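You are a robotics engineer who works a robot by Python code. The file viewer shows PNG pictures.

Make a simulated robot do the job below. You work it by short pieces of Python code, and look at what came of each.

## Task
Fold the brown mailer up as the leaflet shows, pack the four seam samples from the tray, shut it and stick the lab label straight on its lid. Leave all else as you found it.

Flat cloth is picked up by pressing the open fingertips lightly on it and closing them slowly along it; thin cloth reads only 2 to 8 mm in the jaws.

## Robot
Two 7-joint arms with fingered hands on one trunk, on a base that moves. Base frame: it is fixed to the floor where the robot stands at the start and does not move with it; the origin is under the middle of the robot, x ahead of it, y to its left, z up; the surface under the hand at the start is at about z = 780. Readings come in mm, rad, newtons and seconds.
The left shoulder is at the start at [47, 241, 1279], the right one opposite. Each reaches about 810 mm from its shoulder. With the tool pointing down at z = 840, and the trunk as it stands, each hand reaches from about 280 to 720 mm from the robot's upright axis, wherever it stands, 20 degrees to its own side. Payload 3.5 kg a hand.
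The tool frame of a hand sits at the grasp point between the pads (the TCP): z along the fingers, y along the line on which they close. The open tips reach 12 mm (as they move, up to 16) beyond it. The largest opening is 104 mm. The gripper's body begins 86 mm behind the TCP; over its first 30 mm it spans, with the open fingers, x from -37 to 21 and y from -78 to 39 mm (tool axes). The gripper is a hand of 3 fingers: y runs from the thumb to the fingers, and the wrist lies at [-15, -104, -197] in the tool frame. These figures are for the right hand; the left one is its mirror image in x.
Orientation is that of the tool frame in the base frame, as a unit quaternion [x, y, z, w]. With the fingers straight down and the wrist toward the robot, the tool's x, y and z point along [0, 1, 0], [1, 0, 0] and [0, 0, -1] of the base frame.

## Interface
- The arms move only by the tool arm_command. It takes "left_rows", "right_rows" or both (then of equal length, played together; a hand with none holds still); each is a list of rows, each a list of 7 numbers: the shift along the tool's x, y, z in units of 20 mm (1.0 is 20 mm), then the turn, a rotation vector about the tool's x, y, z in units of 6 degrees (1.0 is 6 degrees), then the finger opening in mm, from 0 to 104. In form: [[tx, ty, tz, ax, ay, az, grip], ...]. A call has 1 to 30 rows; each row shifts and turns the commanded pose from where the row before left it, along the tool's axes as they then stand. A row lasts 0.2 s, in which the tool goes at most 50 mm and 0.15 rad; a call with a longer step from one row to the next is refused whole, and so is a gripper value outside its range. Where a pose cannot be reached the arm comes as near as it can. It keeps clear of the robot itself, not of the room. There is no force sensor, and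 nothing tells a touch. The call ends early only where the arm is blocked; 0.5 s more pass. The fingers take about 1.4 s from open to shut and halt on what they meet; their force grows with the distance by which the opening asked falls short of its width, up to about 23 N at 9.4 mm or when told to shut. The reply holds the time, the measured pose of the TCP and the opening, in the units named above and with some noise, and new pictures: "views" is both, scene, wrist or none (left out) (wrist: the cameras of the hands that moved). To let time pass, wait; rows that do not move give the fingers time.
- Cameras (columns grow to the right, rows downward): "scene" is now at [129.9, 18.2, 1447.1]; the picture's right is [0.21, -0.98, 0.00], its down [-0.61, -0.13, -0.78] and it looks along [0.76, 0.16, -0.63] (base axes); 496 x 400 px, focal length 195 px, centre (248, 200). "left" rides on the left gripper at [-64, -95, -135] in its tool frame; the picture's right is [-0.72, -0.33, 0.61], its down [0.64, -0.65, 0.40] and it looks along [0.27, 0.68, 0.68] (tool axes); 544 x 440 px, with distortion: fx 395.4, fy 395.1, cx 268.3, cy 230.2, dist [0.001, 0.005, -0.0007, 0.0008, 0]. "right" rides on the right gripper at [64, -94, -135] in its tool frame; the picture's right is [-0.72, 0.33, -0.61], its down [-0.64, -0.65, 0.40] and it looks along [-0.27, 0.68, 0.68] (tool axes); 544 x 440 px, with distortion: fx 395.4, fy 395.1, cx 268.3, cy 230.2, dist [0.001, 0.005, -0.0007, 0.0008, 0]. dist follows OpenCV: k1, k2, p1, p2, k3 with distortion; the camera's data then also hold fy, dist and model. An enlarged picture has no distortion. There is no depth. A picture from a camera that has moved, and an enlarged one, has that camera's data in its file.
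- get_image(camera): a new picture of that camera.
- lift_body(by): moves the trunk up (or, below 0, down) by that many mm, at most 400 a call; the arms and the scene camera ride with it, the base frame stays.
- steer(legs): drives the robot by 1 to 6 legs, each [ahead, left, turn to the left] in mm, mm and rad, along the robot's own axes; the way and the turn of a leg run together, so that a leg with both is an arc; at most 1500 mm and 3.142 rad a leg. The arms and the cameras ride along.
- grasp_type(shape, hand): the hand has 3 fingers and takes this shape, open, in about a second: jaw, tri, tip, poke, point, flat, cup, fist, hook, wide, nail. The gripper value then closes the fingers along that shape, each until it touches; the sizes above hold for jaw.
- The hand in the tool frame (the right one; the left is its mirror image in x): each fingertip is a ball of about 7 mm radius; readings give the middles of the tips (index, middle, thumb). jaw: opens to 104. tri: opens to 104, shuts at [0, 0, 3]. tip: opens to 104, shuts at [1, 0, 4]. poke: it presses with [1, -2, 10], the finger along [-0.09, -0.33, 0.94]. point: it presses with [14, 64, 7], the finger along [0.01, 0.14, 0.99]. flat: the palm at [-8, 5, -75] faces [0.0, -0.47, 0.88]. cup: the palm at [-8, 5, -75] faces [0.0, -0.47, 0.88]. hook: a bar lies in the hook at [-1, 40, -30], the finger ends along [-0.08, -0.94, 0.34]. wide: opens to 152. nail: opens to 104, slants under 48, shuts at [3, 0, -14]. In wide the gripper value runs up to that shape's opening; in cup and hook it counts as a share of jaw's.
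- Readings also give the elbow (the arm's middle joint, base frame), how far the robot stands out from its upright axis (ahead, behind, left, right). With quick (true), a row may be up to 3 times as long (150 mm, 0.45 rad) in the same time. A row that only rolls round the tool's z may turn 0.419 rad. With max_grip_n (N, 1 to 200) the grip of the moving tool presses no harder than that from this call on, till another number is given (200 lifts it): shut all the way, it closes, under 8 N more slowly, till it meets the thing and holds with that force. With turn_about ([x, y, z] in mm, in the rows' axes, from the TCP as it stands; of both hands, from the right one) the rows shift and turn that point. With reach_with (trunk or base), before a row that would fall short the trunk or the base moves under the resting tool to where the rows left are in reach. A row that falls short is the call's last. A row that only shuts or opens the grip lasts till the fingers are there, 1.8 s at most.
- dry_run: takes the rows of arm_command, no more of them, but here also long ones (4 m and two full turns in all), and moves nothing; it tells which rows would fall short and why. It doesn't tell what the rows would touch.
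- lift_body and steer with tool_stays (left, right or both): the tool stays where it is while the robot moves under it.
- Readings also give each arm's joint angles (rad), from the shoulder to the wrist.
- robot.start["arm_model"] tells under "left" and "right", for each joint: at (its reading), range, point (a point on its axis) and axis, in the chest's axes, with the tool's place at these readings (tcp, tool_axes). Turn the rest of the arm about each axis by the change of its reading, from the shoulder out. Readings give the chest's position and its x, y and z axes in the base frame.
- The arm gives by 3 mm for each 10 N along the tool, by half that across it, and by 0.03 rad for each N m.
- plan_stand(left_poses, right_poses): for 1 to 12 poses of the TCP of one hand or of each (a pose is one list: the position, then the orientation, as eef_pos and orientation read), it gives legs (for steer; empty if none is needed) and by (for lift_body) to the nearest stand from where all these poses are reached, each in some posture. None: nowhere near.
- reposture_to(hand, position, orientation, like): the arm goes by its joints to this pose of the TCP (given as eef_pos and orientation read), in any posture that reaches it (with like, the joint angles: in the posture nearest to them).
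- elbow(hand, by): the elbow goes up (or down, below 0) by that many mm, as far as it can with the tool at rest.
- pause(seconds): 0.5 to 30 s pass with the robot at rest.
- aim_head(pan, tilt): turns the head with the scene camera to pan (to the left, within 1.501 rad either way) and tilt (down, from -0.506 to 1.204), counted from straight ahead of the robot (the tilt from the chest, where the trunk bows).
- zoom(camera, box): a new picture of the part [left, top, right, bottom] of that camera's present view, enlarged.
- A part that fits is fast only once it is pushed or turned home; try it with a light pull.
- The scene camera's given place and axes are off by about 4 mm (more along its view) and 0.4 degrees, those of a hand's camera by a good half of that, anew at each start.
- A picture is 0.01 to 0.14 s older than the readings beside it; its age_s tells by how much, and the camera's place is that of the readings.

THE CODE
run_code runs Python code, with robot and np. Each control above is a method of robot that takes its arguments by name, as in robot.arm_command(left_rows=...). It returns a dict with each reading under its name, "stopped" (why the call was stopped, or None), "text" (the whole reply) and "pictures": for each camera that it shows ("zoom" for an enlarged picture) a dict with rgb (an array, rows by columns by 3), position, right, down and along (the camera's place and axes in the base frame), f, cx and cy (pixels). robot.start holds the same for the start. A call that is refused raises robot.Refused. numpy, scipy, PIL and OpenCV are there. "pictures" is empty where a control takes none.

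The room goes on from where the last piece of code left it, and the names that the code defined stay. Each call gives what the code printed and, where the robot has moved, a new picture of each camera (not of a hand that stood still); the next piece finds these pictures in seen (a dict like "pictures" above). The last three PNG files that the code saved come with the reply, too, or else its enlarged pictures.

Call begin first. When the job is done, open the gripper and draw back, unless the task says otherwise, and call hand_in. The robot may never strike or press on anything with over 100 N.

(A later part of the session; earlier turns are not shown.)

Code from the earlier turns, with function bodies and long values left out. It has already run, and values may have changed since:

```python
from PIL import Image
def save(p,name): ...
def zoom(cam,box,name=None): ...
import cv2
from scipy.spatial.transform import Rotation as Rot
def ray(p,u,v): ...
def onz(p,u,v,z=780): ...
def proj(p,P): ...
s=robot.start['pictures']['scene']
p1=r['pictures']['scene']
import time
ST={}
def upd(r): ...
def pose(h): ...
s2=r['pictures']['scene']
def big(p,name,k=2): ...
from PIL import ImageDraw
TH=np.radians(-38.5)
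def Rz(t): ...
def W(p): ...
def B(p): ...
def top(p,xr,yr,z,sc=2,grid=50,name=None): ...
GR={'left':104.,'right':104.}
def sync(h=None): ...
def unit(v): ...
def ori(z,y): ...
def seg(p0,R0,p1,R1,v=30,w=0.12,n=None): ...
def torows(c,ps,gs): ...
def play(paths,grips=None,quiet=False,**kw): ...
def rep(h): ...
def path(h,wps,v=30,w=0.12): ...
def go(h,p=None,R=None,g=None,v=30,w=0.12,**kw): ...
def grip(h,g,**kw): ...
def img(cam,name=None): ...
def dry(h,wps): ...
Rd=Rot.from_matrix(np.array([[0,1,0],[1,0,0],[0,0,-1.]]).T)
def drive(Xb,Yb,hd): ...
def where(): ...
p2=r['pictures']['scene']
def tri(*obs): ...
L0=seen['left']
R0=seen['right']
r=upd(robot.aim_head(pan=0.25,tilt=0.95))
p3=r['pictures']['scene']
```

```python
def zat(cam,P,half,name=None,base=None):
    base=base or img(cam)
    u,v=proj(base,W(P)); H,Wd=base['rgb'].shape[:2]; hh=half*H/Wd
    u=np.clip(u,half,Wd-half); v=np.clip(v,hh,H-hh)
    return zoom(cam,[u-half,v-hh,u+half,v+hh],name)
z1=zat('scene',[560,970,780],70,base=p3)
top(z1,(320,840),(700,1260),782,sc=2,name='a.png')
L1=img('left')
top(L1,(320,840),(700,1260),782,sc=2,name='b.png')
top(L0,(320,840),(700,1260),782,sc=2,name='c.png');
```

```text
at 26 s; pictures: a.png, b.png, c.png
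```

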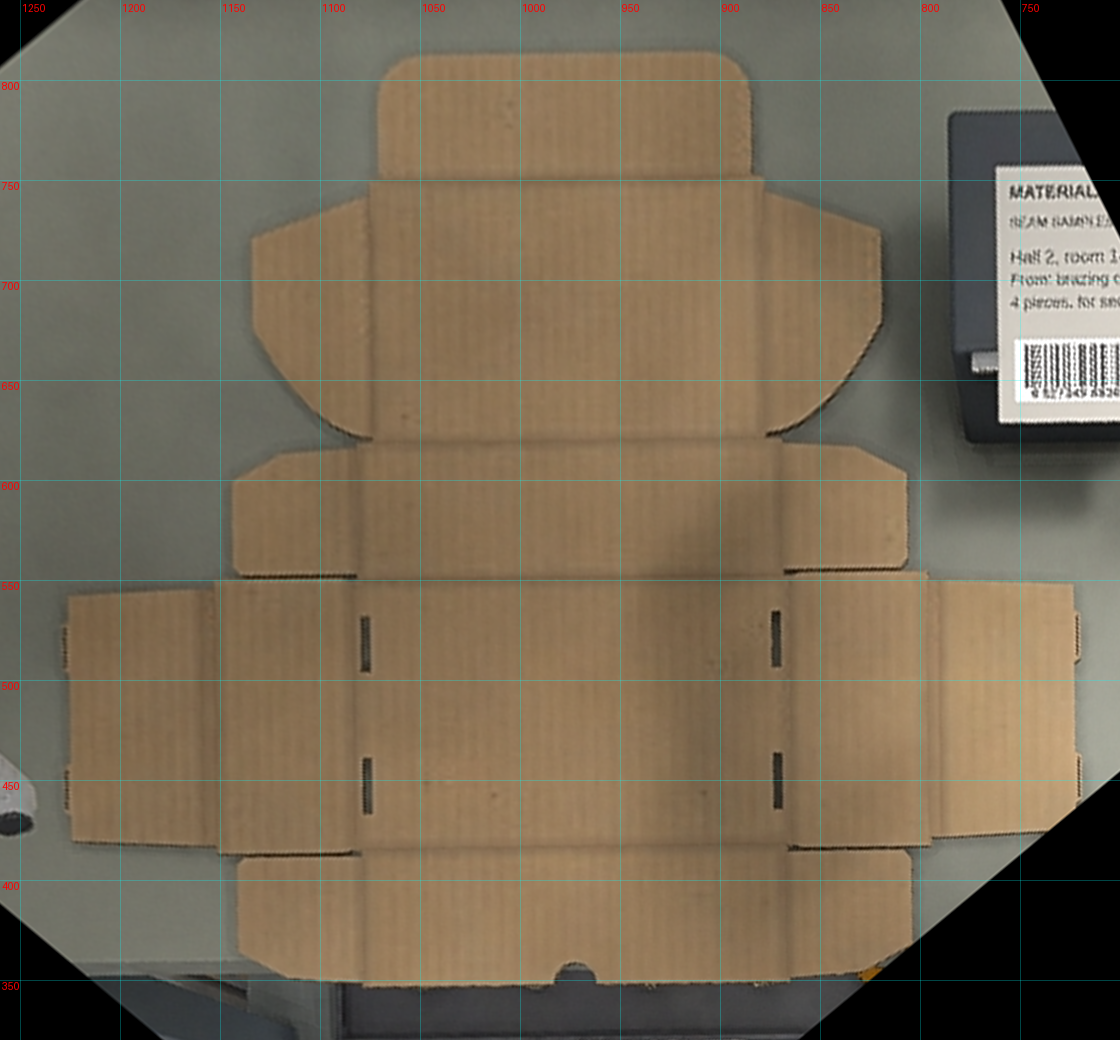

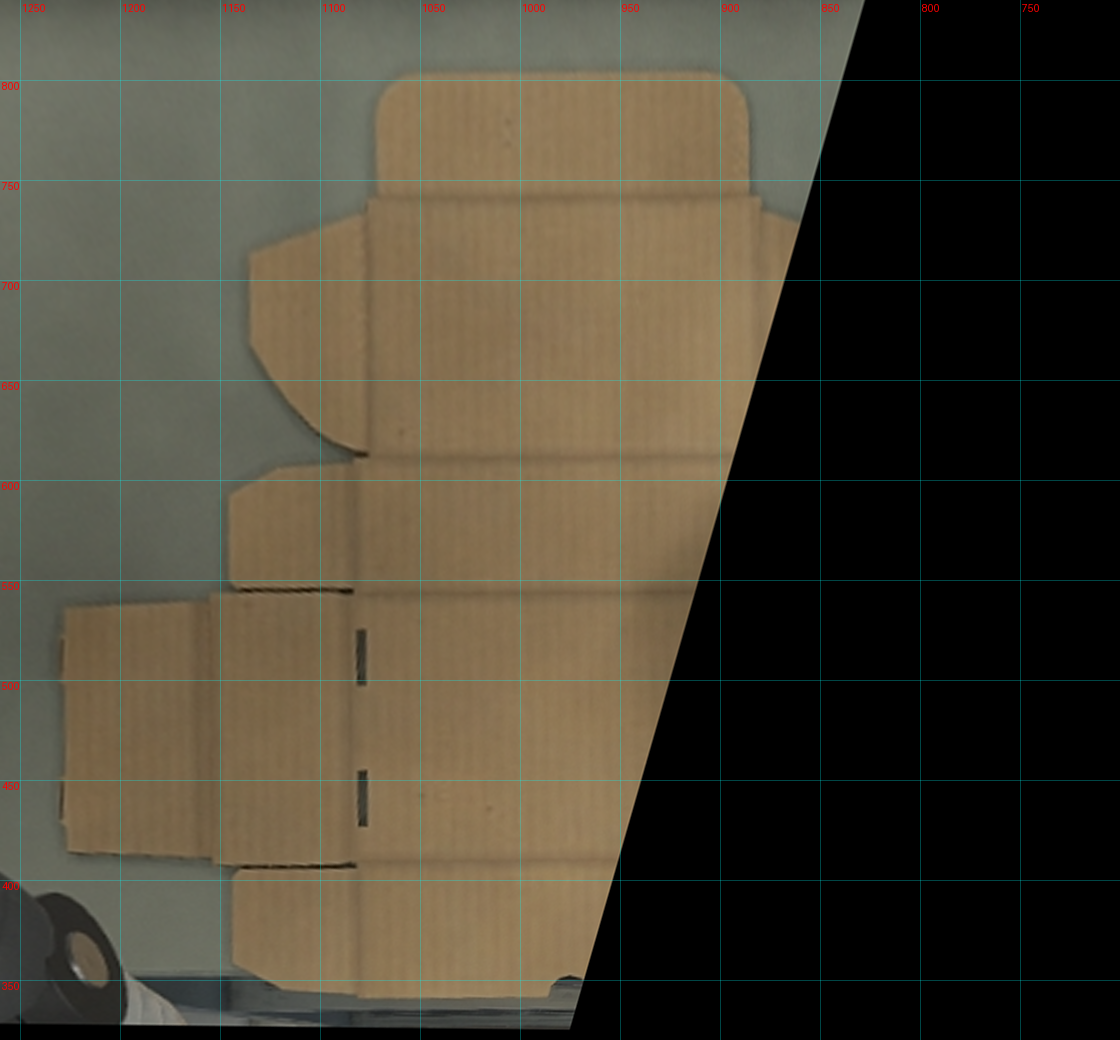

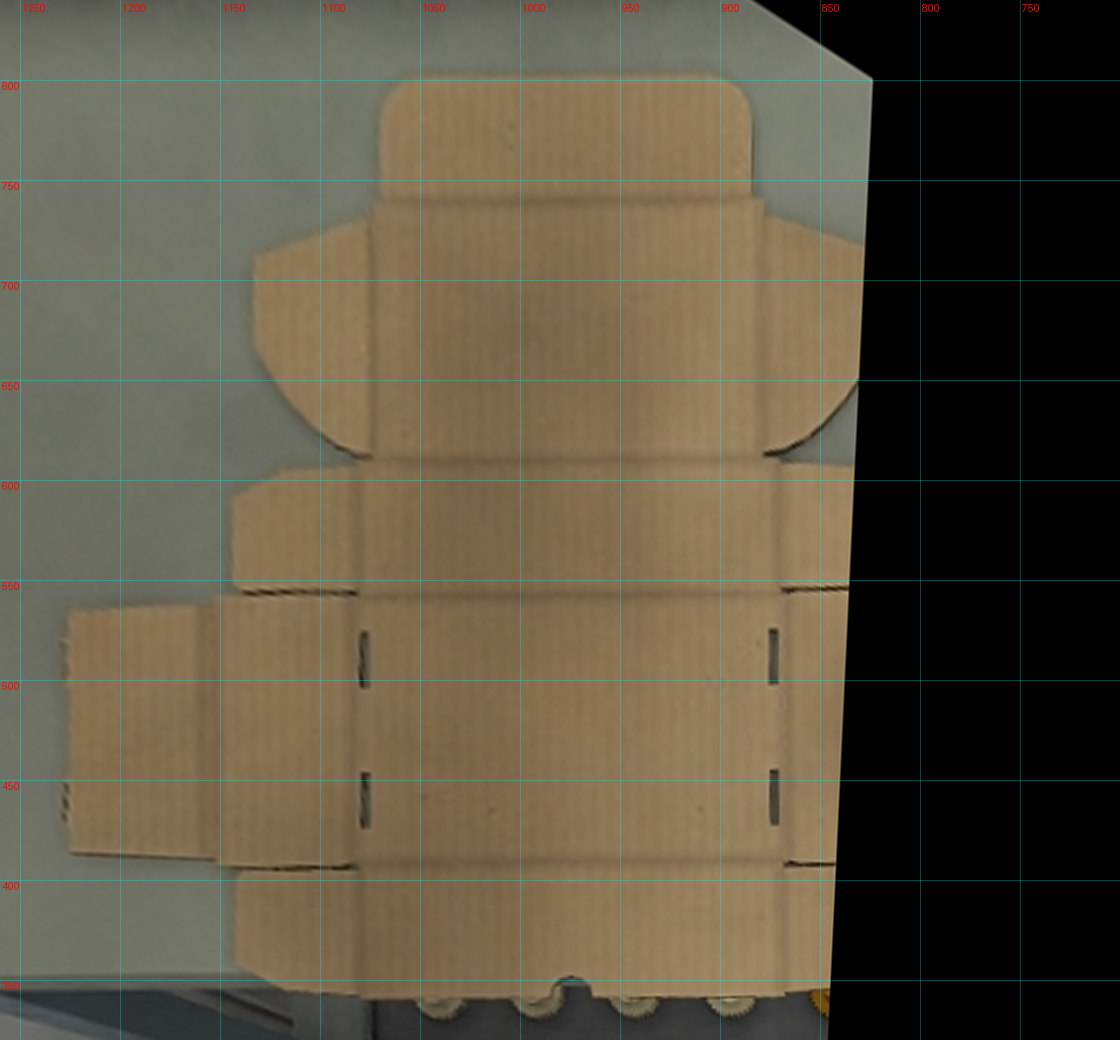

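```python
def toolview(p,h,plane='x',off=0,sc=2.5,ar=(-160,130),zr=(-240,40)):
    P,R=pose(h)
    a=np.arange(ar[0],ar[1],1/sc); z=np.arange(zr[0],zr[1],1/sc); A,Z=np.meshgrid(a,z)
    T=np.stack([np.full_like(A,off),A,Z],-1) if plane=='x' else np.stack([A,np.full_like(A,off),Z],-1)
    uv=proj(p,T@R.as_matrix().T+P).astype(np.float32)
    I=Image.fromarray(cv2.remap(np.asarray(p['rgb']).astype(np.uint8),uv[...,0],uv[...,1],cv2.INTER_CUBIC)); d=ImageDraw.Draw(I,'RGBA')
    for x in np.arange(np.ceil(ar[0]/20)*20,ar[1],20):
        u=(x-ar[0])*sc; d.line([(u,0),(u,I.height)],fill=(0,255,255,60 if x else 160)); d.text((u+1,1),'%d'%x,fill=(255,0,0))
    for x in np.arange(np.ceil(zr[0]/20)*20,zr[1],20):
        u=(x-zr[0])*sc; d.line([(0,u),(I.width,u)],fill=(0,255,255,60 if x else 160)); d.text((1,u+1),'%d'%x,fill=(255,0,0))
    return I
def cat(ims,name,cols=None):
    ims=[i if isinstance(i,Image.Image) else Image.fromarray(np.asarray(i['rgb'] if isinstance(i,dict) else i).astype(np.uint8)) for i in ims]
    cols=cols or len(ims); w=max(i.width for i in ims); h=max(i.height for i in ims); rows=-(-len(ims)//cols)
    O=Image.new('RGB',(w*cols,h*rows))
    for k,i in enumerate(ims): O.paste(i,((k%cols)*w,(k//cols)*h))
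    O.save(name)
cam=B(p3['position']); print(cam)
tp=np.array([480,900,1130.]); mid=tp+np.array([50,-50,30]); 
x=unit(cam-mid); zt=np.array([-0.45,0.9,-0.3]); zt=unit(zt-x*(zt@x)); yt=np.cross(zt,x)
print(x,yt,zt)
go('left',[380,1150,1180])
Rv=ori(zt,yt)
dry('right',[(tp,Rv)])
```

```text
[ 173.9  704.7 1555.2]
[-0.6 -0.3  0.7] [0.5 0.5 0.7] [-0.5  0.8 -0.2]
left at [ 381.8 1150.6 1179.7] err [ 1.8  0.6 -0.3] rot [-0.  -0.3  0.2] grip 103.8 elbow [  13.3 1163.6 1307.5]
every row is in reach
right fingertips at the last pose, as now bent (base frame): [[975.0, 413.0, 1173.0], [987.0, 410.0, 1161.0], [893.0, 405.0, 1090.0]]
at 27 s; pictures: scene, left
```

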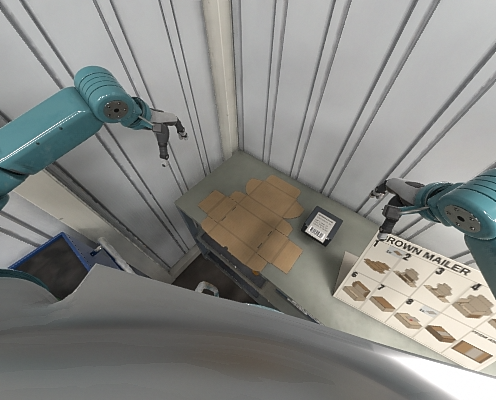

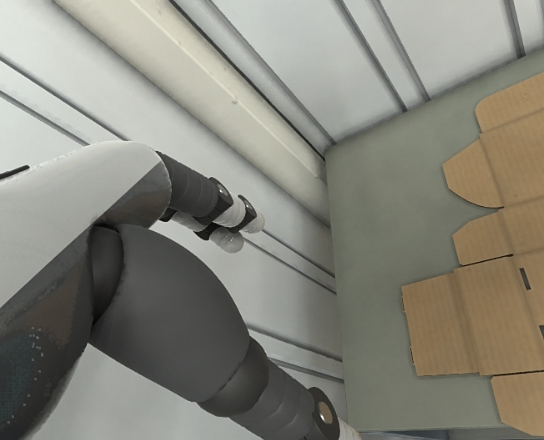

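```python
tp=np.array([490,930,1210.]); mid=tp+np.array([50,-60,20]); 
x=unit(cam-mid); zt=np.array([-0.45,0.9,-0.3]); zt=unit(zt-x*(zt@x)); yt=np.cross(zt,x)
Rv=ori(zt,yt); go('right',tp,Rv)
upd(robot.aim_head(pan=0.0,tilt=0.7))
def handpic(h='right',plane='x'):
    P,R=pose(h); z=zat('scene',B(P+R.apply([0,-10,-95])),85); return toolview(z,h,plane,sc=2)
ims=[handpic()]
grip('right',0); ims.append(handpic()); print(ST['right_fingertips'])
grip('right',40); ims.append(handpic()); print(ST['right_fingertips'])
for sh,g in (('nail',40),('nail',20),('nail',0)):
    if ST['right_shape']!=sh: upd(robot.grasp_type(shape=sh,hand='right'))
    grip('right',g,quiet=True); ims.append(handpic()); print(sh,g,ST['right_fingertips'])
cat(ims,'a.png',3); ims=[]
for sh in ('poke','point','flat','tip','hook','fist'):
    upd(robot.grasp_type(shape=sh,hand='right')); ims.append(handpic()); print(sh,ST['right_grip_width'],ST['right_fingertips'])
cat(ims,'b.png',3)
```

```text
right at [ 490.4  931.1 1211.6] err [0.4 1.1 1.6] rot [-0.2  0.2  0.2] grip 103.7 elbow [ 363.1  527.5 1150.7]
right at [ 490.4  930.9 1211.1] err [0.4 0.9 1.1] rot [-0.2  0.1  0.2] grip 0.0 elbow [ 363.1  527.5 1150.7]
[[6.3, 2.1, 3.8], [-11.0, 1.5, 2.9], [-0.6, -6.2, 2.5]]
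right at [ 490.4  930.9 1211.1] err [0.4 0.9 1.1] rot [-0.2  0.1  0.2] grip 39.4 elbow [ 363.1  527.5 1150.7]
[[6.0, 26.8, 4.3], [-10.8, 27.7, 4.1], [0.1, -27.9, 3.7]]
nail 40 [[0.8, 27.1, -13.8], [-9.4, -3.8, -46.9], [0.9, -28.1, -15.1]]
nail 20 [[2.2, 17.2, -13.1], [-9.6, -4.3, -48.0], [2.1, -17.8, -14.9]]
nail 0 [[4.0, 5.5, -13.2], [-9.4, -3.8, -48.0], [3.1, -7.0, -14.2]]
poke 0.2 [[2.2, 7.0, 5.1], [-8.9, -4.2, -45.7], [11.2, 2.1, -39.2]]
point 0.2 [[14.0, 66.8, -2.2], [-9.4, -5.9, -54.2], [19.4, 32.8, -26.2]]
flat 95.9 [[11.4, 94.4, -21.4], [-11.8, 99.5, -11.4], [41.9, 55.8, -47.2]]
tip 99.7 [[0.2, 61.0, 1.4], [-9.0, -4.1, -41.7], [7.1, -52.9, 4.7]]
hook 39.7 [[7.8, 34.1, -16.7], [-9.8, 38.2, -8.6], [49.6, 49.6, -41.8]]
fist 0.1 [[6.3, -5.4, -56.7], [-9.7, -7.2, -54.7], [21.7, 21.6, -19.8]]
at 51 s; pictures: scene, right, a.png, b.png
```

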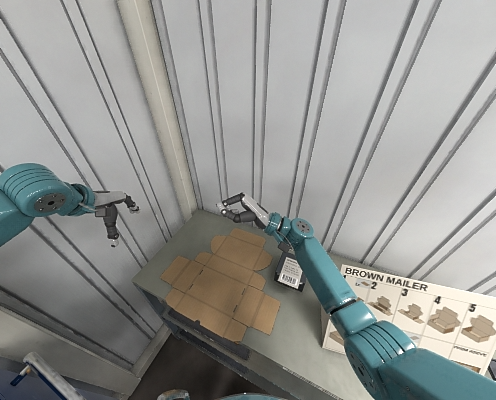

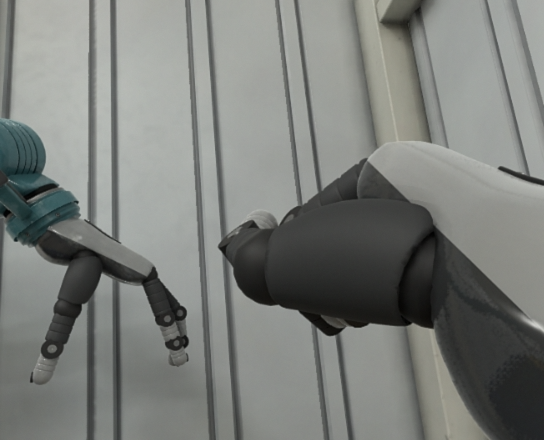

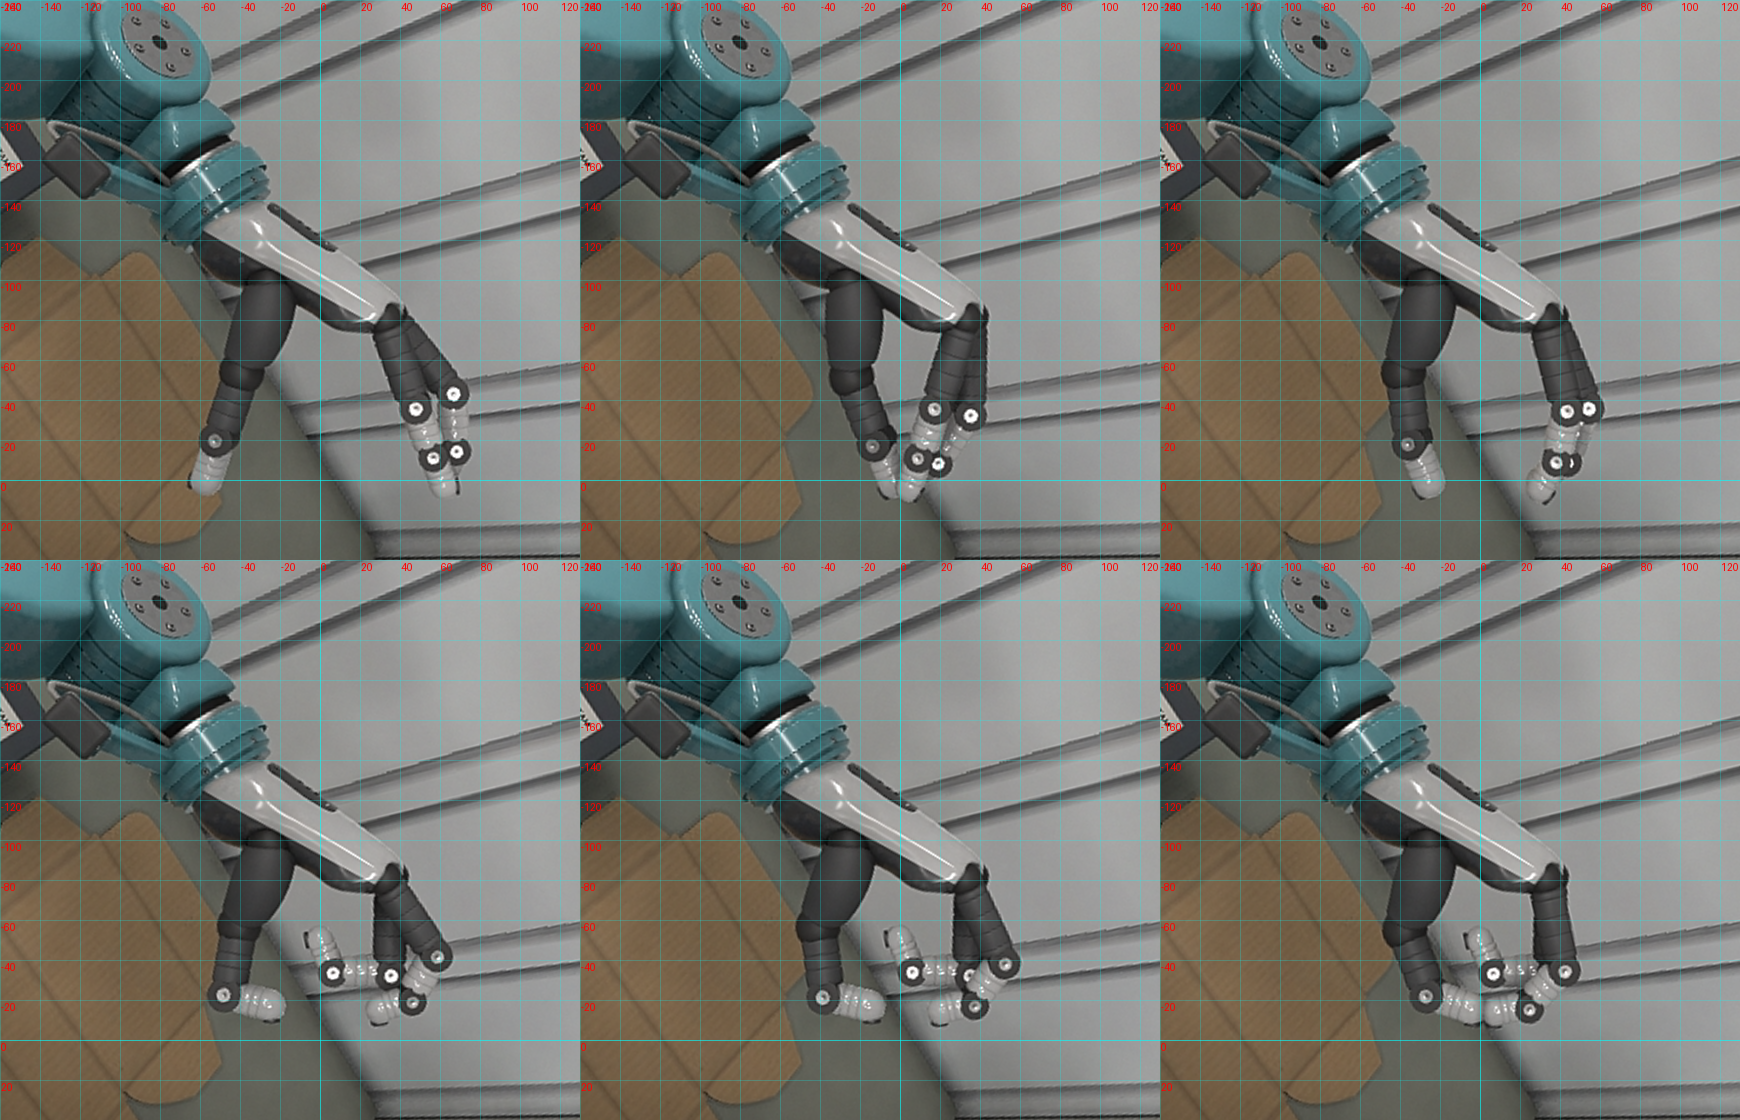

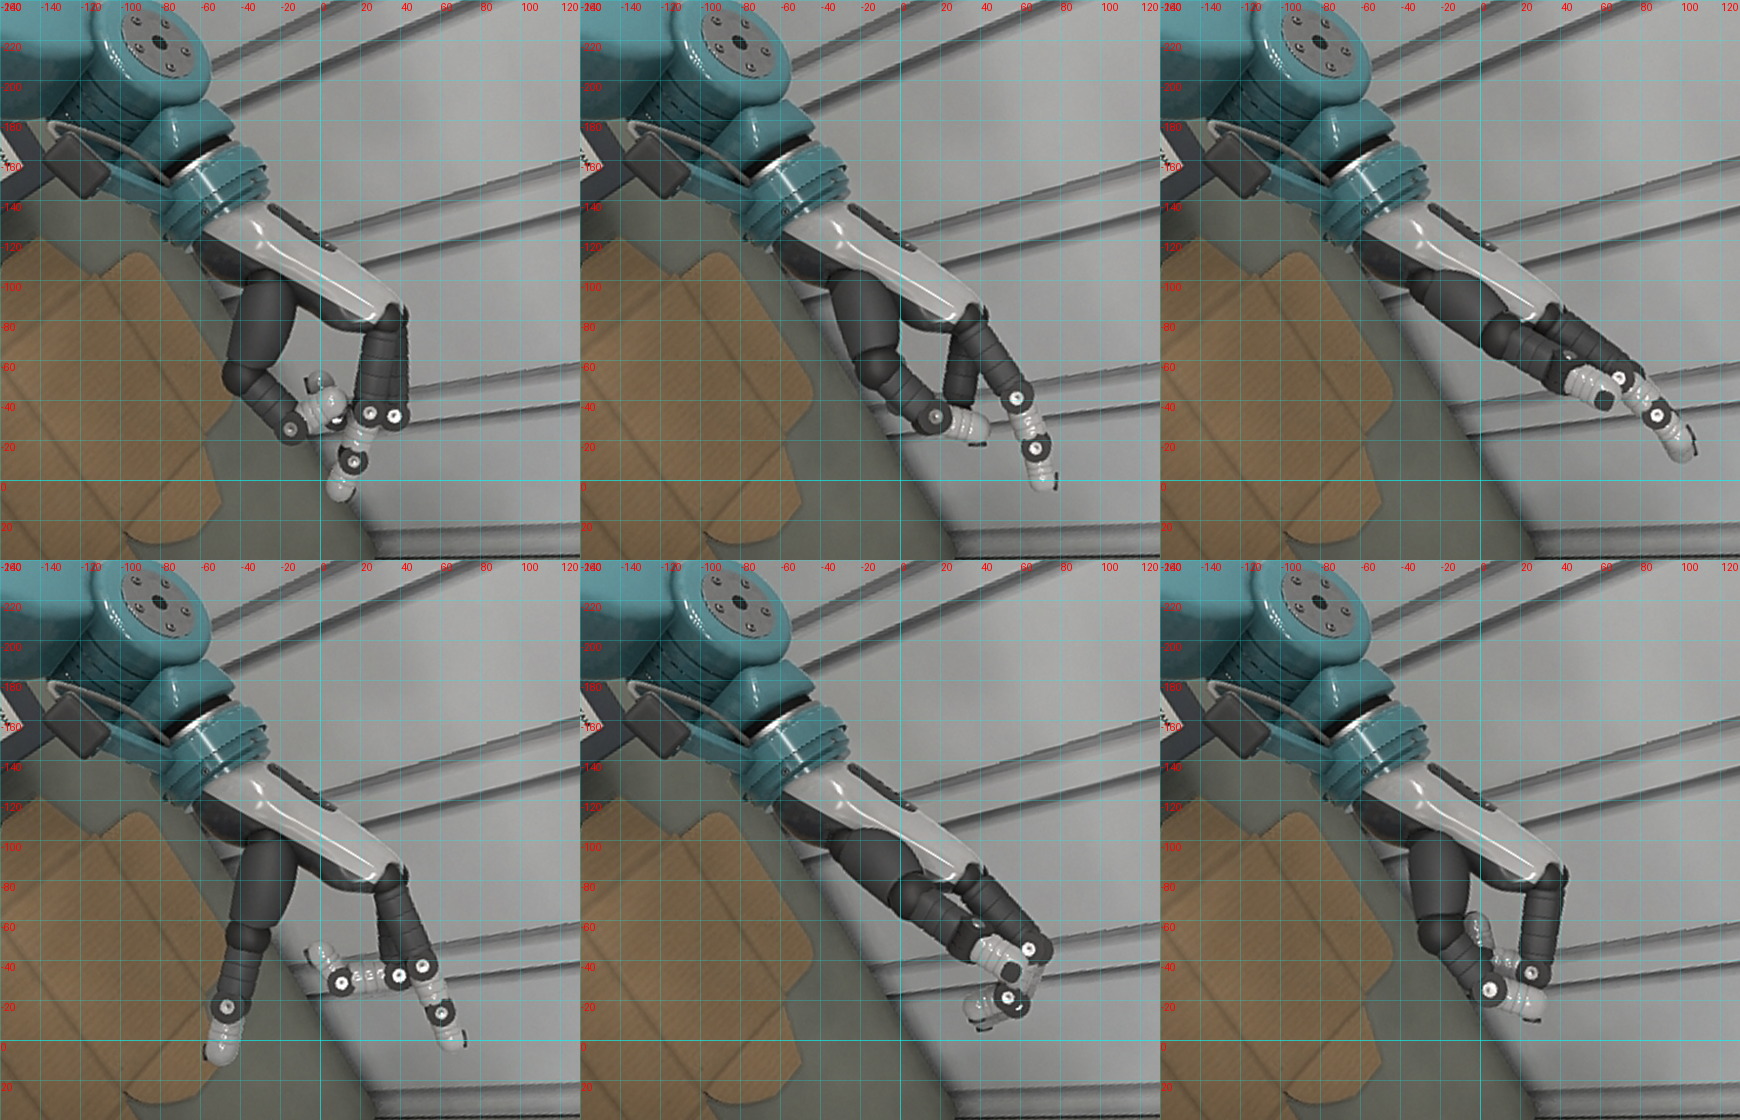

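```python
upd(robot.grasp_type(shape='jaw',hand='right')); GR['right']=104.
def oy(yaw,pitch=0,roll=0):
    "tool down, tool y toward yaw (deg, work frame); pitch>0 swings fingers forward (toward +y tool); roll about the horizontal forward axis (fingers swing to the left for roll>0)"
    a=np.radians(yaw); f=np.array([np.cos(a),np.sin(a),0]); z=np.array([0,0,-1.]); p=np.radians(pitch)
    zz=z*np.cos(p)+f*np.sin(p); yy=f*np.cos(p)-z*np.sin(p)
    Q=Rot.from_rotvec(f*np.radians(roll))
    return ori(Q.apply(zz),Q.apply(yy))
CAMP={'left':np.array([-64,-95,-135.]),'right':np.array([64,-94,-135.])}
CAMD={'left':unit([-0.1,0.7,0.8]),'right':unit([0.1,0.7,0.8])}
def lookpos(h,T,R,d): return B(W(T)-R.apply(CAMP[h]+CAMD[h]*d))
go('right',[500,720,1150],oy(30))
upd(robot.lift_body(by=-80)); sync()
upd(robot.aim_head(pan=0.2,tilt=0.95))
VIEWS=[]
def snap(h):
    time.sleep(0.3); r=upd(robot.get_image(camera=h)); p=r['pictures'][h]; VIEWS.append((h,p)); return p
go('right',[480,700,1130]); 
for yaw,pit,T,d in ((0,0,[500,980,780],420),(-30,-10,[480,960,780],370),(20,-20,[480,980,780],380),(55,-10,[480,1000,780],380)):
    R=oy(yaw,pit); q=lookpos('left',T,R,d); print(q); dry('left',[(q,R)])
for yaw,pit,T,d in ((40,-10,[500,980,780],420),(70,-10,[480,960,780],400),(100,-20,[500,980,780],380),(10,-20,[480,950,780],380)):
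    R=oy(yaw,pit); q=lookpos('right',T,R,d); print(q); dry('right',[(q,R)])
```

```text
right at [ 499.9  719.4 1151.7] err [-0.1 -0.6  1.7] rot [-0.1  0.1  0.4] grip 97.1 elbow [ 450.2  419.2 1203.6]
right at [ 479.7  701.1 1131. ] err [-0.3  1.1  1. ] rot [ 0.1 -0.1  0. ] grip 97.1 elbow [ 500.2  413.5 1189.8]
[ 319.6 1083.3  959.7]
every row is in reach
left fingertips at the last pose, as now bent (base frame): [[967.0, 608.0, 956.0], [979.0, 621.0, 955.0], [879.0, 686.0, 957.0]]
[ 424.9 1105.8  945.7]
every row is in reach
left fingertips at the last pose, as now bent (base frame): [[1037.0, 546.0, 932.0], [1053.0, 552.0, 931.0], [1000.0, 655.0, 953.0]]
[ 358.  1041.6  973.4]
every row is in reach
left fingertips at the last pose, as now bent (base frame): [[978.0, 570.0, 950.0], [984.0, 586.0, 949.0], [876.0, 610.0, 992.0]]
[326.3 954.1 954.2]
every row is in reach
left fingertips at the last pose, as now bent (base frame): [[906.0, 554.0, 941.0], [902.0, 571.0, 940.0], [794.0, 527.0, 963.0]]
[453.5 806.1 988.5]
every row is in reach
right fingertips at the last pose, as now bent (base frame): [[915.0, 355.0, 974.0], [915.0, 338.0, 973.0], [799.0, 347.0, 997.0]]
[528.5 796.5 971.4]
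every row is in reach
right fingertips at the last pose, as now bent (base frame): [[956.0, 329.0, 956.0], [965.0, 314.0, 955.0], [861.0, 263.0, 979.0]]
[614.5 904.2 973.8]
right hand would fall short: row 1 (row 1: the arm is stretched; short by 15.0 mm and 0.07 rad; the last pose is in reach with the trunk moved by -50.0 mm; with reach_with the robot looks for a place from which the rows are in reach)
right fingertips at the last pose, as now bent (base frame): [[1065.0, 375.0, 948.0], [1080.0, 367.0, 947.0], [1018.0, 275.0, 991.0]]
[404.2 835.5 973.8]
every row is in reach
right fingertips at the last pose, as now bent (base frame): [[888.0, 381.0, 949.0], [879.0, 366.0, 948.0], [788.0, 428.0, 992.0]]
at 59 s; pictures: scene, right, left
```

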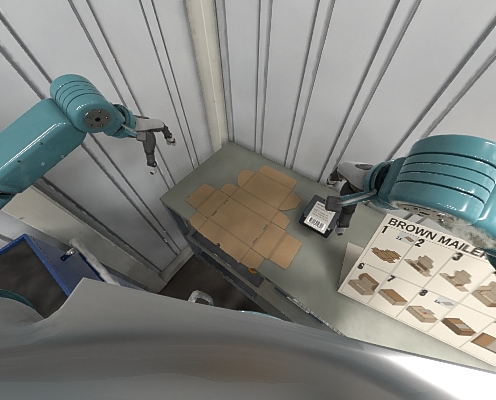

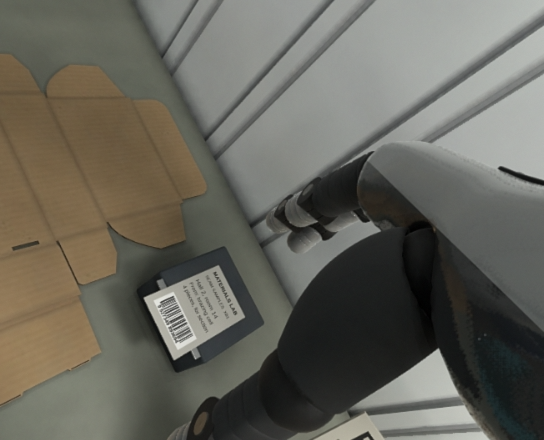

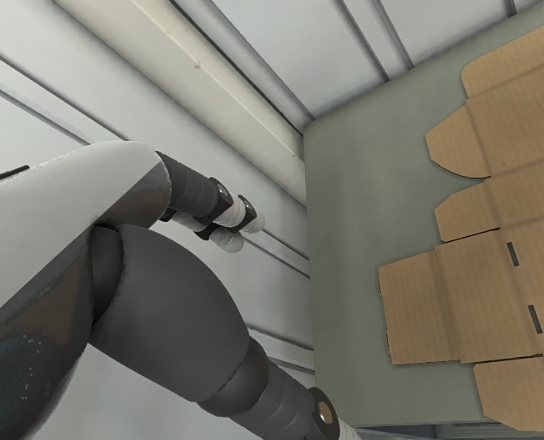

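```python
print('leaflet TL',tri((p3,378,230),(s2,219,152),(s,270,168)))
print('leaflet TR',tri((s2,326,178),(s,368,204)))
ims=[]
for yaw,pit,T,d in ((0,0,[500,980,780],420),(-30,-10,[480,960,780],370),(20,-20,[480,980,780],380),(55,-10,[480,1000,780],380)):
    R=oy(yaw,pit); q=lookpos('left',T,R,d); go('left',q,R); ims.append(snap('left'))
cat(ims,'a.png',2)
go('left',[330,1130,1020],oy(0))
```

```text
leaflet TL (array([ 609. ,  582.1, 1048. ]), array([0.7, 1.1, 1.4]))
leaflet TR (array([-320.8,    8. , 1724.6]), array([2.3, 2.3]))
left at [ 319.8 1083.   958.4] err [ 0.2 -0.3 -1.3] rot [-0.  -0.   0.1] grip 103.8 elbow [ -56.5 1147.  1208.4]
left at [ 426.1 1107.4  944.2] err [ 1.2  1.6 -1.5] rot [-0.2 -0.6  0.1] grip 103.8 elbow [  99.5 1131.9 1167.6]
left at [ 358.4 1040.2  973.4] err [ 0.4 -1.3 -0. ] rot [ 0.  -0.1 -0.2] grip 103.8 elbow [  61.8 1128.5 1155. ]
left at [326.5 954.2 956.3] err [0.2 0.1 2.1] rot [ 0.3 -0.2 -0.1] grip 103.8 elbow [  61.3 1068.6 1092.2]
left at [ 331.5 1130.7 1021.8] err [1.5 0.7 1.8] rot [ 0.2 -0.5  0.2] grip 103.8 elbow [ -45.4 1169.8 1264.1]
at 73 s; pictures: scene, left, a.png
```

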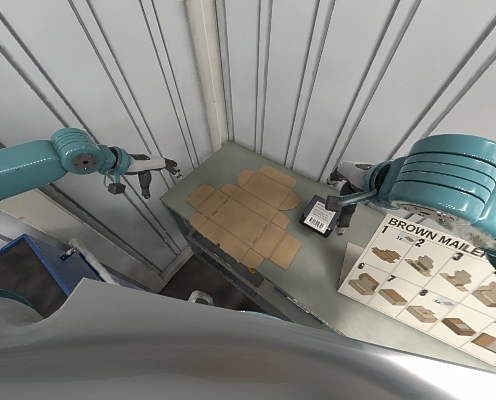

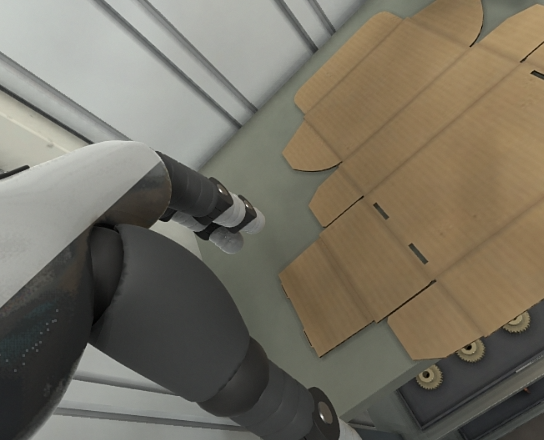

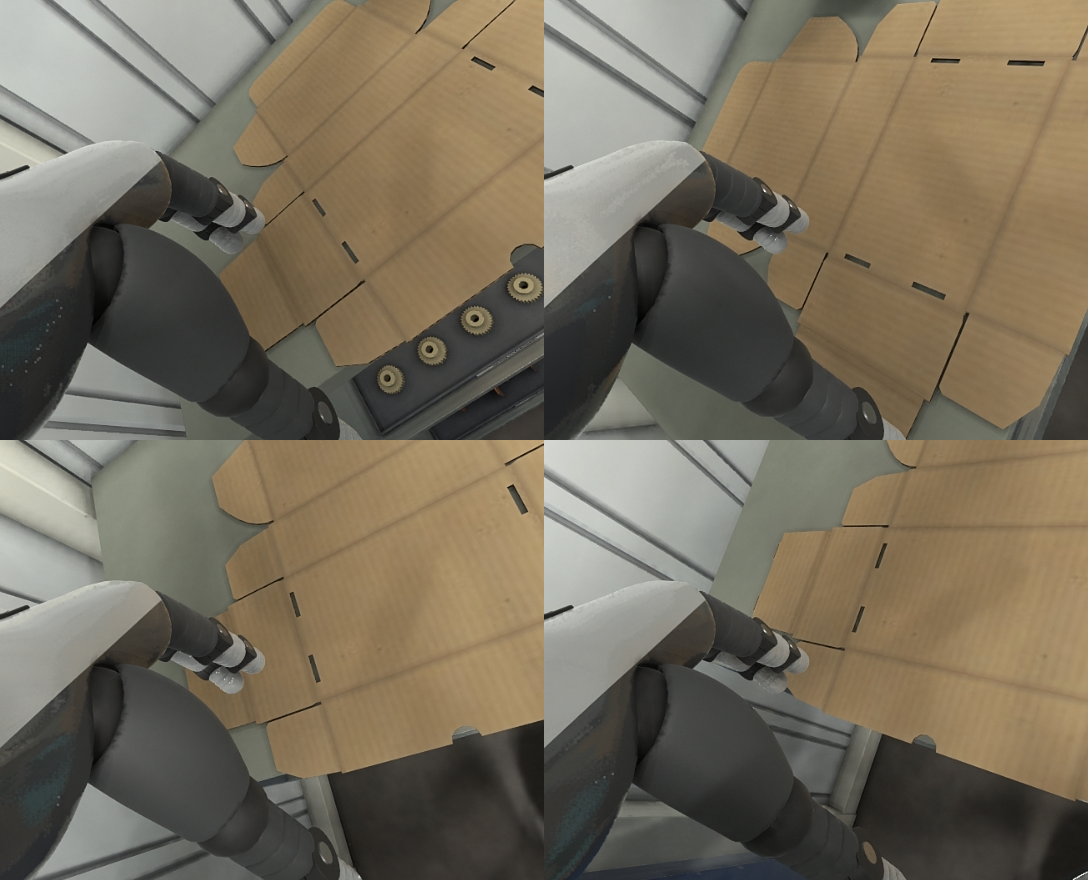

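```python
ims=[]
for yaw,pit,T,d in ((40,-10,[500,980,780],420),(70,-10,[480,960,780],400),(85,-10,[470,1000,780],380),(10,-20,[480,950,780],380)):
    R=oy(yaw,pit); q=lookpos('right',T,R,d); go('right',q,R); ims.append(snap('right'))
cat(ims,'a.png',2)
go('right',[450,740,1050],oy(30))
SV=[]
for pan,tilt in ((0.2,0.95),(-0.3,0.7),(0.6,0.9)):
    upd(robot.aim_head(pan=pan,tilt=tilt)); time.sleep(0.3); b=img('scene'); SV.append((b,zat('scene',[500,976,780],55,base=b)))
upd(robot.aim_head(pan=0.2,tilt=0.95));
```

```text
right at [456.2 806.9 989.6] err [2.7 0.8 1.1] rot [ 0.2 -0.   0.1] grip 97.1 elbow [ 485.5  482.4 1159.8]
right at [529.4 796.6 970.3] err [ 0.9  0.1 -1.1] rot [ 0.  -0.2  0.2] grip 97.1 elbow [ 505.2  446.7 1185.1]
right at [558.8 863.6 951.8] err [ 0.6 -1.4 -2.6] rot [0.1 0.2 0.1] grip 97.1 elbow [ 496.3  526.  1192.4]
right at [404.2 835.9 972.2] err [ 0.1  0.4 -1.6] rot [ 0.2 -0.1  0. ] grip 97.1 elbow [ 462.   551.1 1153.6]
right at [ 451.1  738.9 1047.2] err [ 1.1 -1.1 -2.8] rot [-0.  -0.2 -0.3] grip 97.1 elbow [ 516.3  438.8 1215.3]
at 92 s; pictures: scene, right, a.png
```

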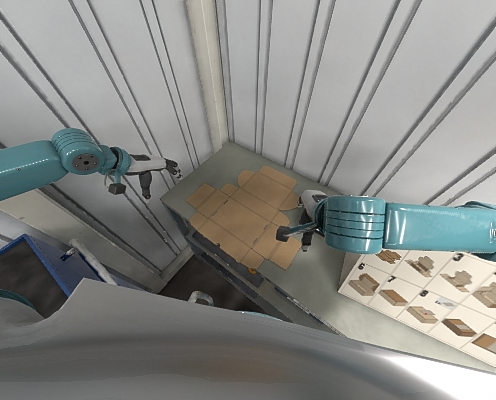

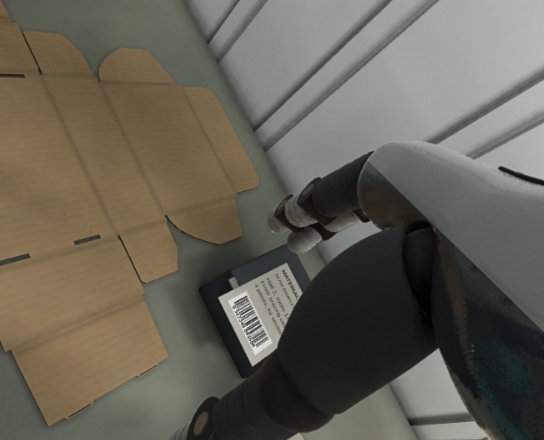

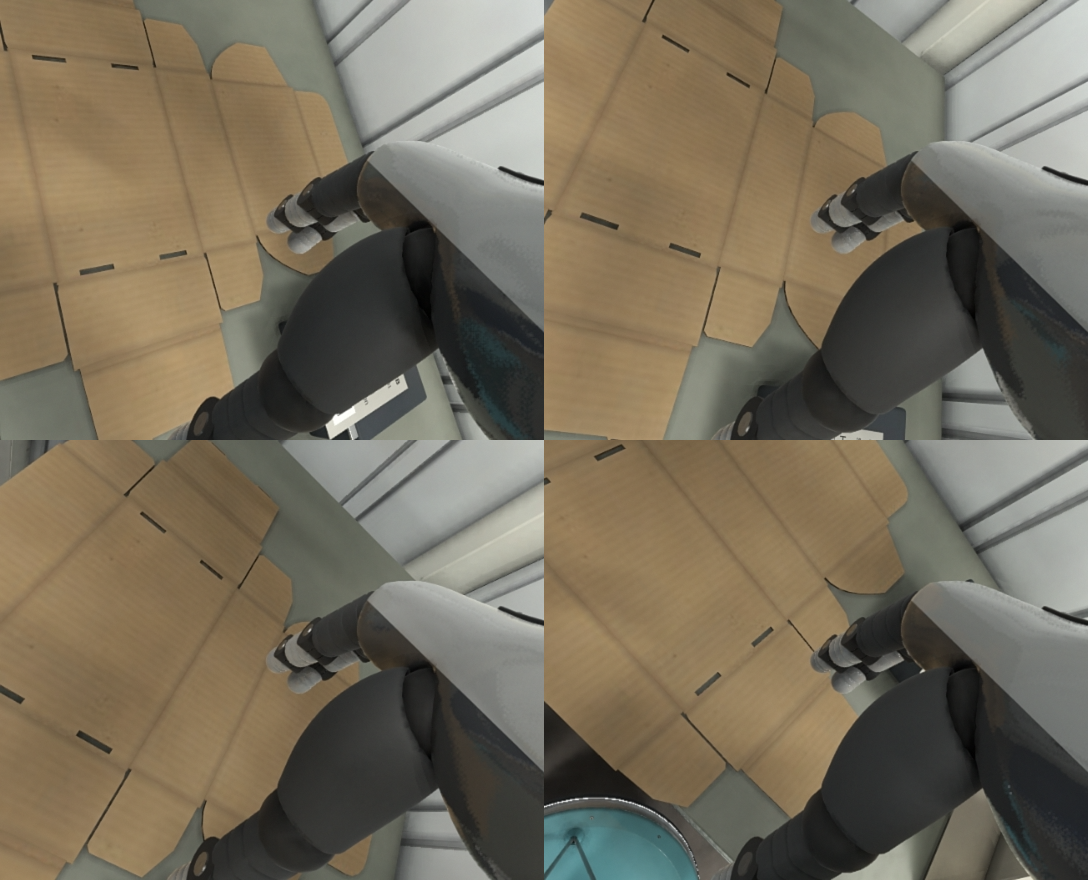

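```python
from scipy.optimize import least_squares
# features in z1's top view (X,Y)
def px2(u,v): return (840-v/2,1260-u/2)
FE={'sLB':(366,644),'sLF':(367,786),'sRB':(776,638),'sRF':(778,780),'notch':(575,968),
'cLB':(352,576),'cLF':(355,853),'cRB':(788,571),'cRF':(792,848),'dL':(362,438),'dR':(775,434),
'tL':(373,182),'tR':(760,180),'oLB':(70,597),'oLF':(73,841),'oRB':(1073,584),'eLB':(233,482),'eRB':(906,475),'dfL':(252,240),'dfR':(880,231),
'gLB':(236,576),'gLF':(236,856),'gRB':(906,570),'gRF':(908,850),'tkL':(390,66),'tkR':(740,62)}
FE={k:px2(*v) for k,v in FE.items()}
def feat(im):
    f=im.astype(np.float32); a=(f[...,0]-f[...,2])/(f.sum(-1)+30); return cv2.GaussianBlur(a,(0,0),0.8)
def patch(p,c,half,sc=3,z=782):
    return top(p,(c[0]-half,c[0]+half),(c[1]-half,c[1]+half),z,sc=sc)
allv=[('left',L0),('left',L1),('right',R0)]+VIEWS+[('scene',z) for b,z in SV]+[('scene',z1)]
OBS=[]
for i,(cn,p) in enumerate(allv):
    got=[]
    for k,c in FE.items():
        hf=18 if k[0]=='s' else 12
        t=feat(patch(z1,c,hf)); c0=(c[0]-(7 if cn!='scene' else 0),c[1]+(1 if cn!='scene' else 0))
        uv=proj(p,W([c0[0],c0[1],782])); H_,W_=p['rgb'].shape[:2]
        if not(14<uv[0]<W_-14 and 14<uv[1]<H_-14): continue
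        m=cv2.matchTemplate(feat(patch(p,c0,hf+8)),t,cv2.TM_CCOEFF_NORMED); _,mx,_,(u,v)=cv2.minMaxLoc(m)
        if mx<0.85 or not(0<u<m.shape[1]-1 and 0<v<m.shape[0]-1): continue
        du=0.5*(m[v,u-1]-m[v,u+1])/(m[v,u-1]-2*m[v,u]+m[v,u+1]); dv=0.5*(m[v-1,u]-m[v+1,u])/(m[v-1,u]-2*m[v,u]+m[v+1,u])
        q=[c0[0]+8-(v+dv)/3,c0[1]+8-(u+du)/3,782]; OBS.append((i,k,proj(p,W(q)))); got.append(k)
    print(i,cn,got)
keys=list(FE); cams=['left','right','scene']
def corr(p,c):
    M=np.stack([p['right'],p['down'],p['along']],1); M2=M@Rot.from_rotvec(c[3:]/1000).as_matrix()
    q=dict(p); q['position']=np.array(p['position'])+M@c[:3]; q['right'],q['down'],q['along']=M2.T; return q
def res(x):
    C=x[:18].reshape(3,6); P=x[18:].reshape(-1,3); r=[]
    pv=[corr(p,C[cams.index(cn)]) for cn,p in allv]
    for i,k,uv in OBS:
        w=1.0 if allv[i][0]!='scene' else 0.6
        r+=list((proj(pv[i],W(P[keys.index(k)]))-uv)*w/0.7)
    r+=list((C[:2]/[2.5,2.5,2.5,4.5,4.5,4.5]).ravel())+list(C[2]/[4,4,6,7,7,7])
    r+=list((P[:,2]-782)/30)
    return np.array(r)
x0=np.r_[np.zeros(18),np.array([[c[0]-6,c[1],782] for c in FE.values()]).ravel()]
sol=least_squares(res,x0,loss='soft_l1'); print(np.sqrt(np.mean(sol.fun**2)))
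CAL=dict(zip(cams,sol.x[:18].reshape(3,6))); print(CAL)
PT=dict(zip(keys,sol.x[18:].reshape(-1,3)))
for k in keys: print(k,PT[k],sum(o[1]==k for o in OBS))
```

```text
0 left ['sLB', 'sLF', 'sRB', 'sRF', 'notch', 'cLF', 'cRB', 'dL', 'dR', 'tL', 'tR', 'oLB', 'oLF', 'eLB', 'dfL', 'gLB', 'gLF', 'tkL', 'tkR']
1 left ['sLB', 'sLF', 'cLF', 'dL', 'tL', 'tR', 'oLB', 'oLF', 'eLB', 'dfL', 'gLB', 'gLF', 'tkL', 'tkR']
2 right ['dL', 'dR', 'tL', 'tR', 'oRB', 'eRB', 'dfL', 'dfR', 'gRB', 'tkL', 'tkR']
3 left ['sLB', 'sLF', 'notch', 'cLF', 'cRB', 'tL', 'oLB', 'eLB', 'dfL', 'gLB', 'gLF', 'tkL']
4 left ['sLF', 'cRB', 'dR', 'tR', 'eLB', 'dfR', 'gLB', 'gLF', 'tkR']
5 left ['sLB', 'sLF', 'notch', 'cLB', 'cLF', 'dL', 'eLB', 'dfL', 'gLB', 'gLF']
6 left ['sLF', 'notch', 'cLB', 'cLF', 'dL', 'oLB', 'eLB', 'gLB']
7 right ['sLB', 'sLF', 'sRB', 'cLB', 'dL', 'dR', 'tL', 'oRB', 'eLB', 'eRB', 'dfR', 'gRB', 'gRF', 'tkL']
8 right ['sRB', 'cLB', 'dL', 'dR', 'eLB', 'eRB', 'dfL', 'gLB', 'gRB']
9 right ['sLF', 'cLB', 'cLF', 'dR', 'gLF', 'gRB']
10 right ['sRB', 'dR', 'tR', 'eRB', 'dfR', 'gRF', 'tkR']
11 scene ['sLB', 'sLF', 'sRB', 'notch', 'cLB', 'cLF', 'dL', 'dR', 'tR', 'oLB', 'eLB', 'eRB', 'gLB', 'gLF', 'gRF']
12 scene ['sLF', 'dL', 'dR', 'eLB', 'eRB', 'gLB', 'gRF']
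13 scene ['sLF', 'sRB', 'notch', 'cLF', 'dL', 'dR', 'tL', 'oLF', 'eLB', 'eRB', 'gLB', 'gLF', 'gRB']
14 scene ['sLB', 'sLF', 'sRB', 'sRF', 'notch', 'cLB', 'cLF', 'cRB', 'cRF', 'dL', 'dR', 'tL', 'tR', 'oLB', 'oLF', 'oRB', 'eLB', 'eRB', 'dfL', 'dfR', 'gLB', 'gLF', 'gRB', 'gRF', 'tkL', 'tkR']
1.1443334419849576
{'left': array([ 2.2,  0.4, -0.5,  2.4,  2.7, -5.3]), 'right': array([-1.5, -2.1, -0.1, -2.5,  7.1, -2.8]), 'scene': array([-2. ,  5.3,  5.1, -0.7,  0.2,  4.5])}
sLB [ 512.3 1074.1  780.5] 7
sLF [ 442.3 1074.1  780.1] 12
sRB [516.1 871.5 779.3] 7
sRF [443.1 869.2 783.3] 2
notch [352.  970.8 777.7] 7
cLB [ 546.7 1081.3  780. ] 7
cLF [ 408.4 1078.6  782.6] 9
cRB [546.9 863.9 783.3] 4
cRF [410.3 863.3 782. ] 1
dL [ 616.1 1077.3  779. ] 11
dR [615.7 870.7 782.2] 11
tL [ 741.3 1069.6  781.9] 7
tR [741.6 877.7 782.4] 7
oLB [ 535.5 1220.6  781.8] 6
oLF [ 415.5 1220.9  780.3] 4
oRB [545.6 727.9 769.4] 3
eLB [ 592.4 1139.   782. ] 12
eRB [595.8 806.4 780.3] 8
dfL [ 712.9 1130.   782. ] 7
dfR [715.3 819.4 783.5] 5
gLB [ 546.6 1138.7  780.8] 11
gLF [ 407.7 1139.4  779.9] 9
gRB [548.1 806.  781.7] 6
gRF [410.2 806.4 778. ] 5
tkL [ 797.5 1060.5  783.1] 6
tkR [799.6 887.3 783.4] 6
at 92 s; pictures: none, as the robot has not moved
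```

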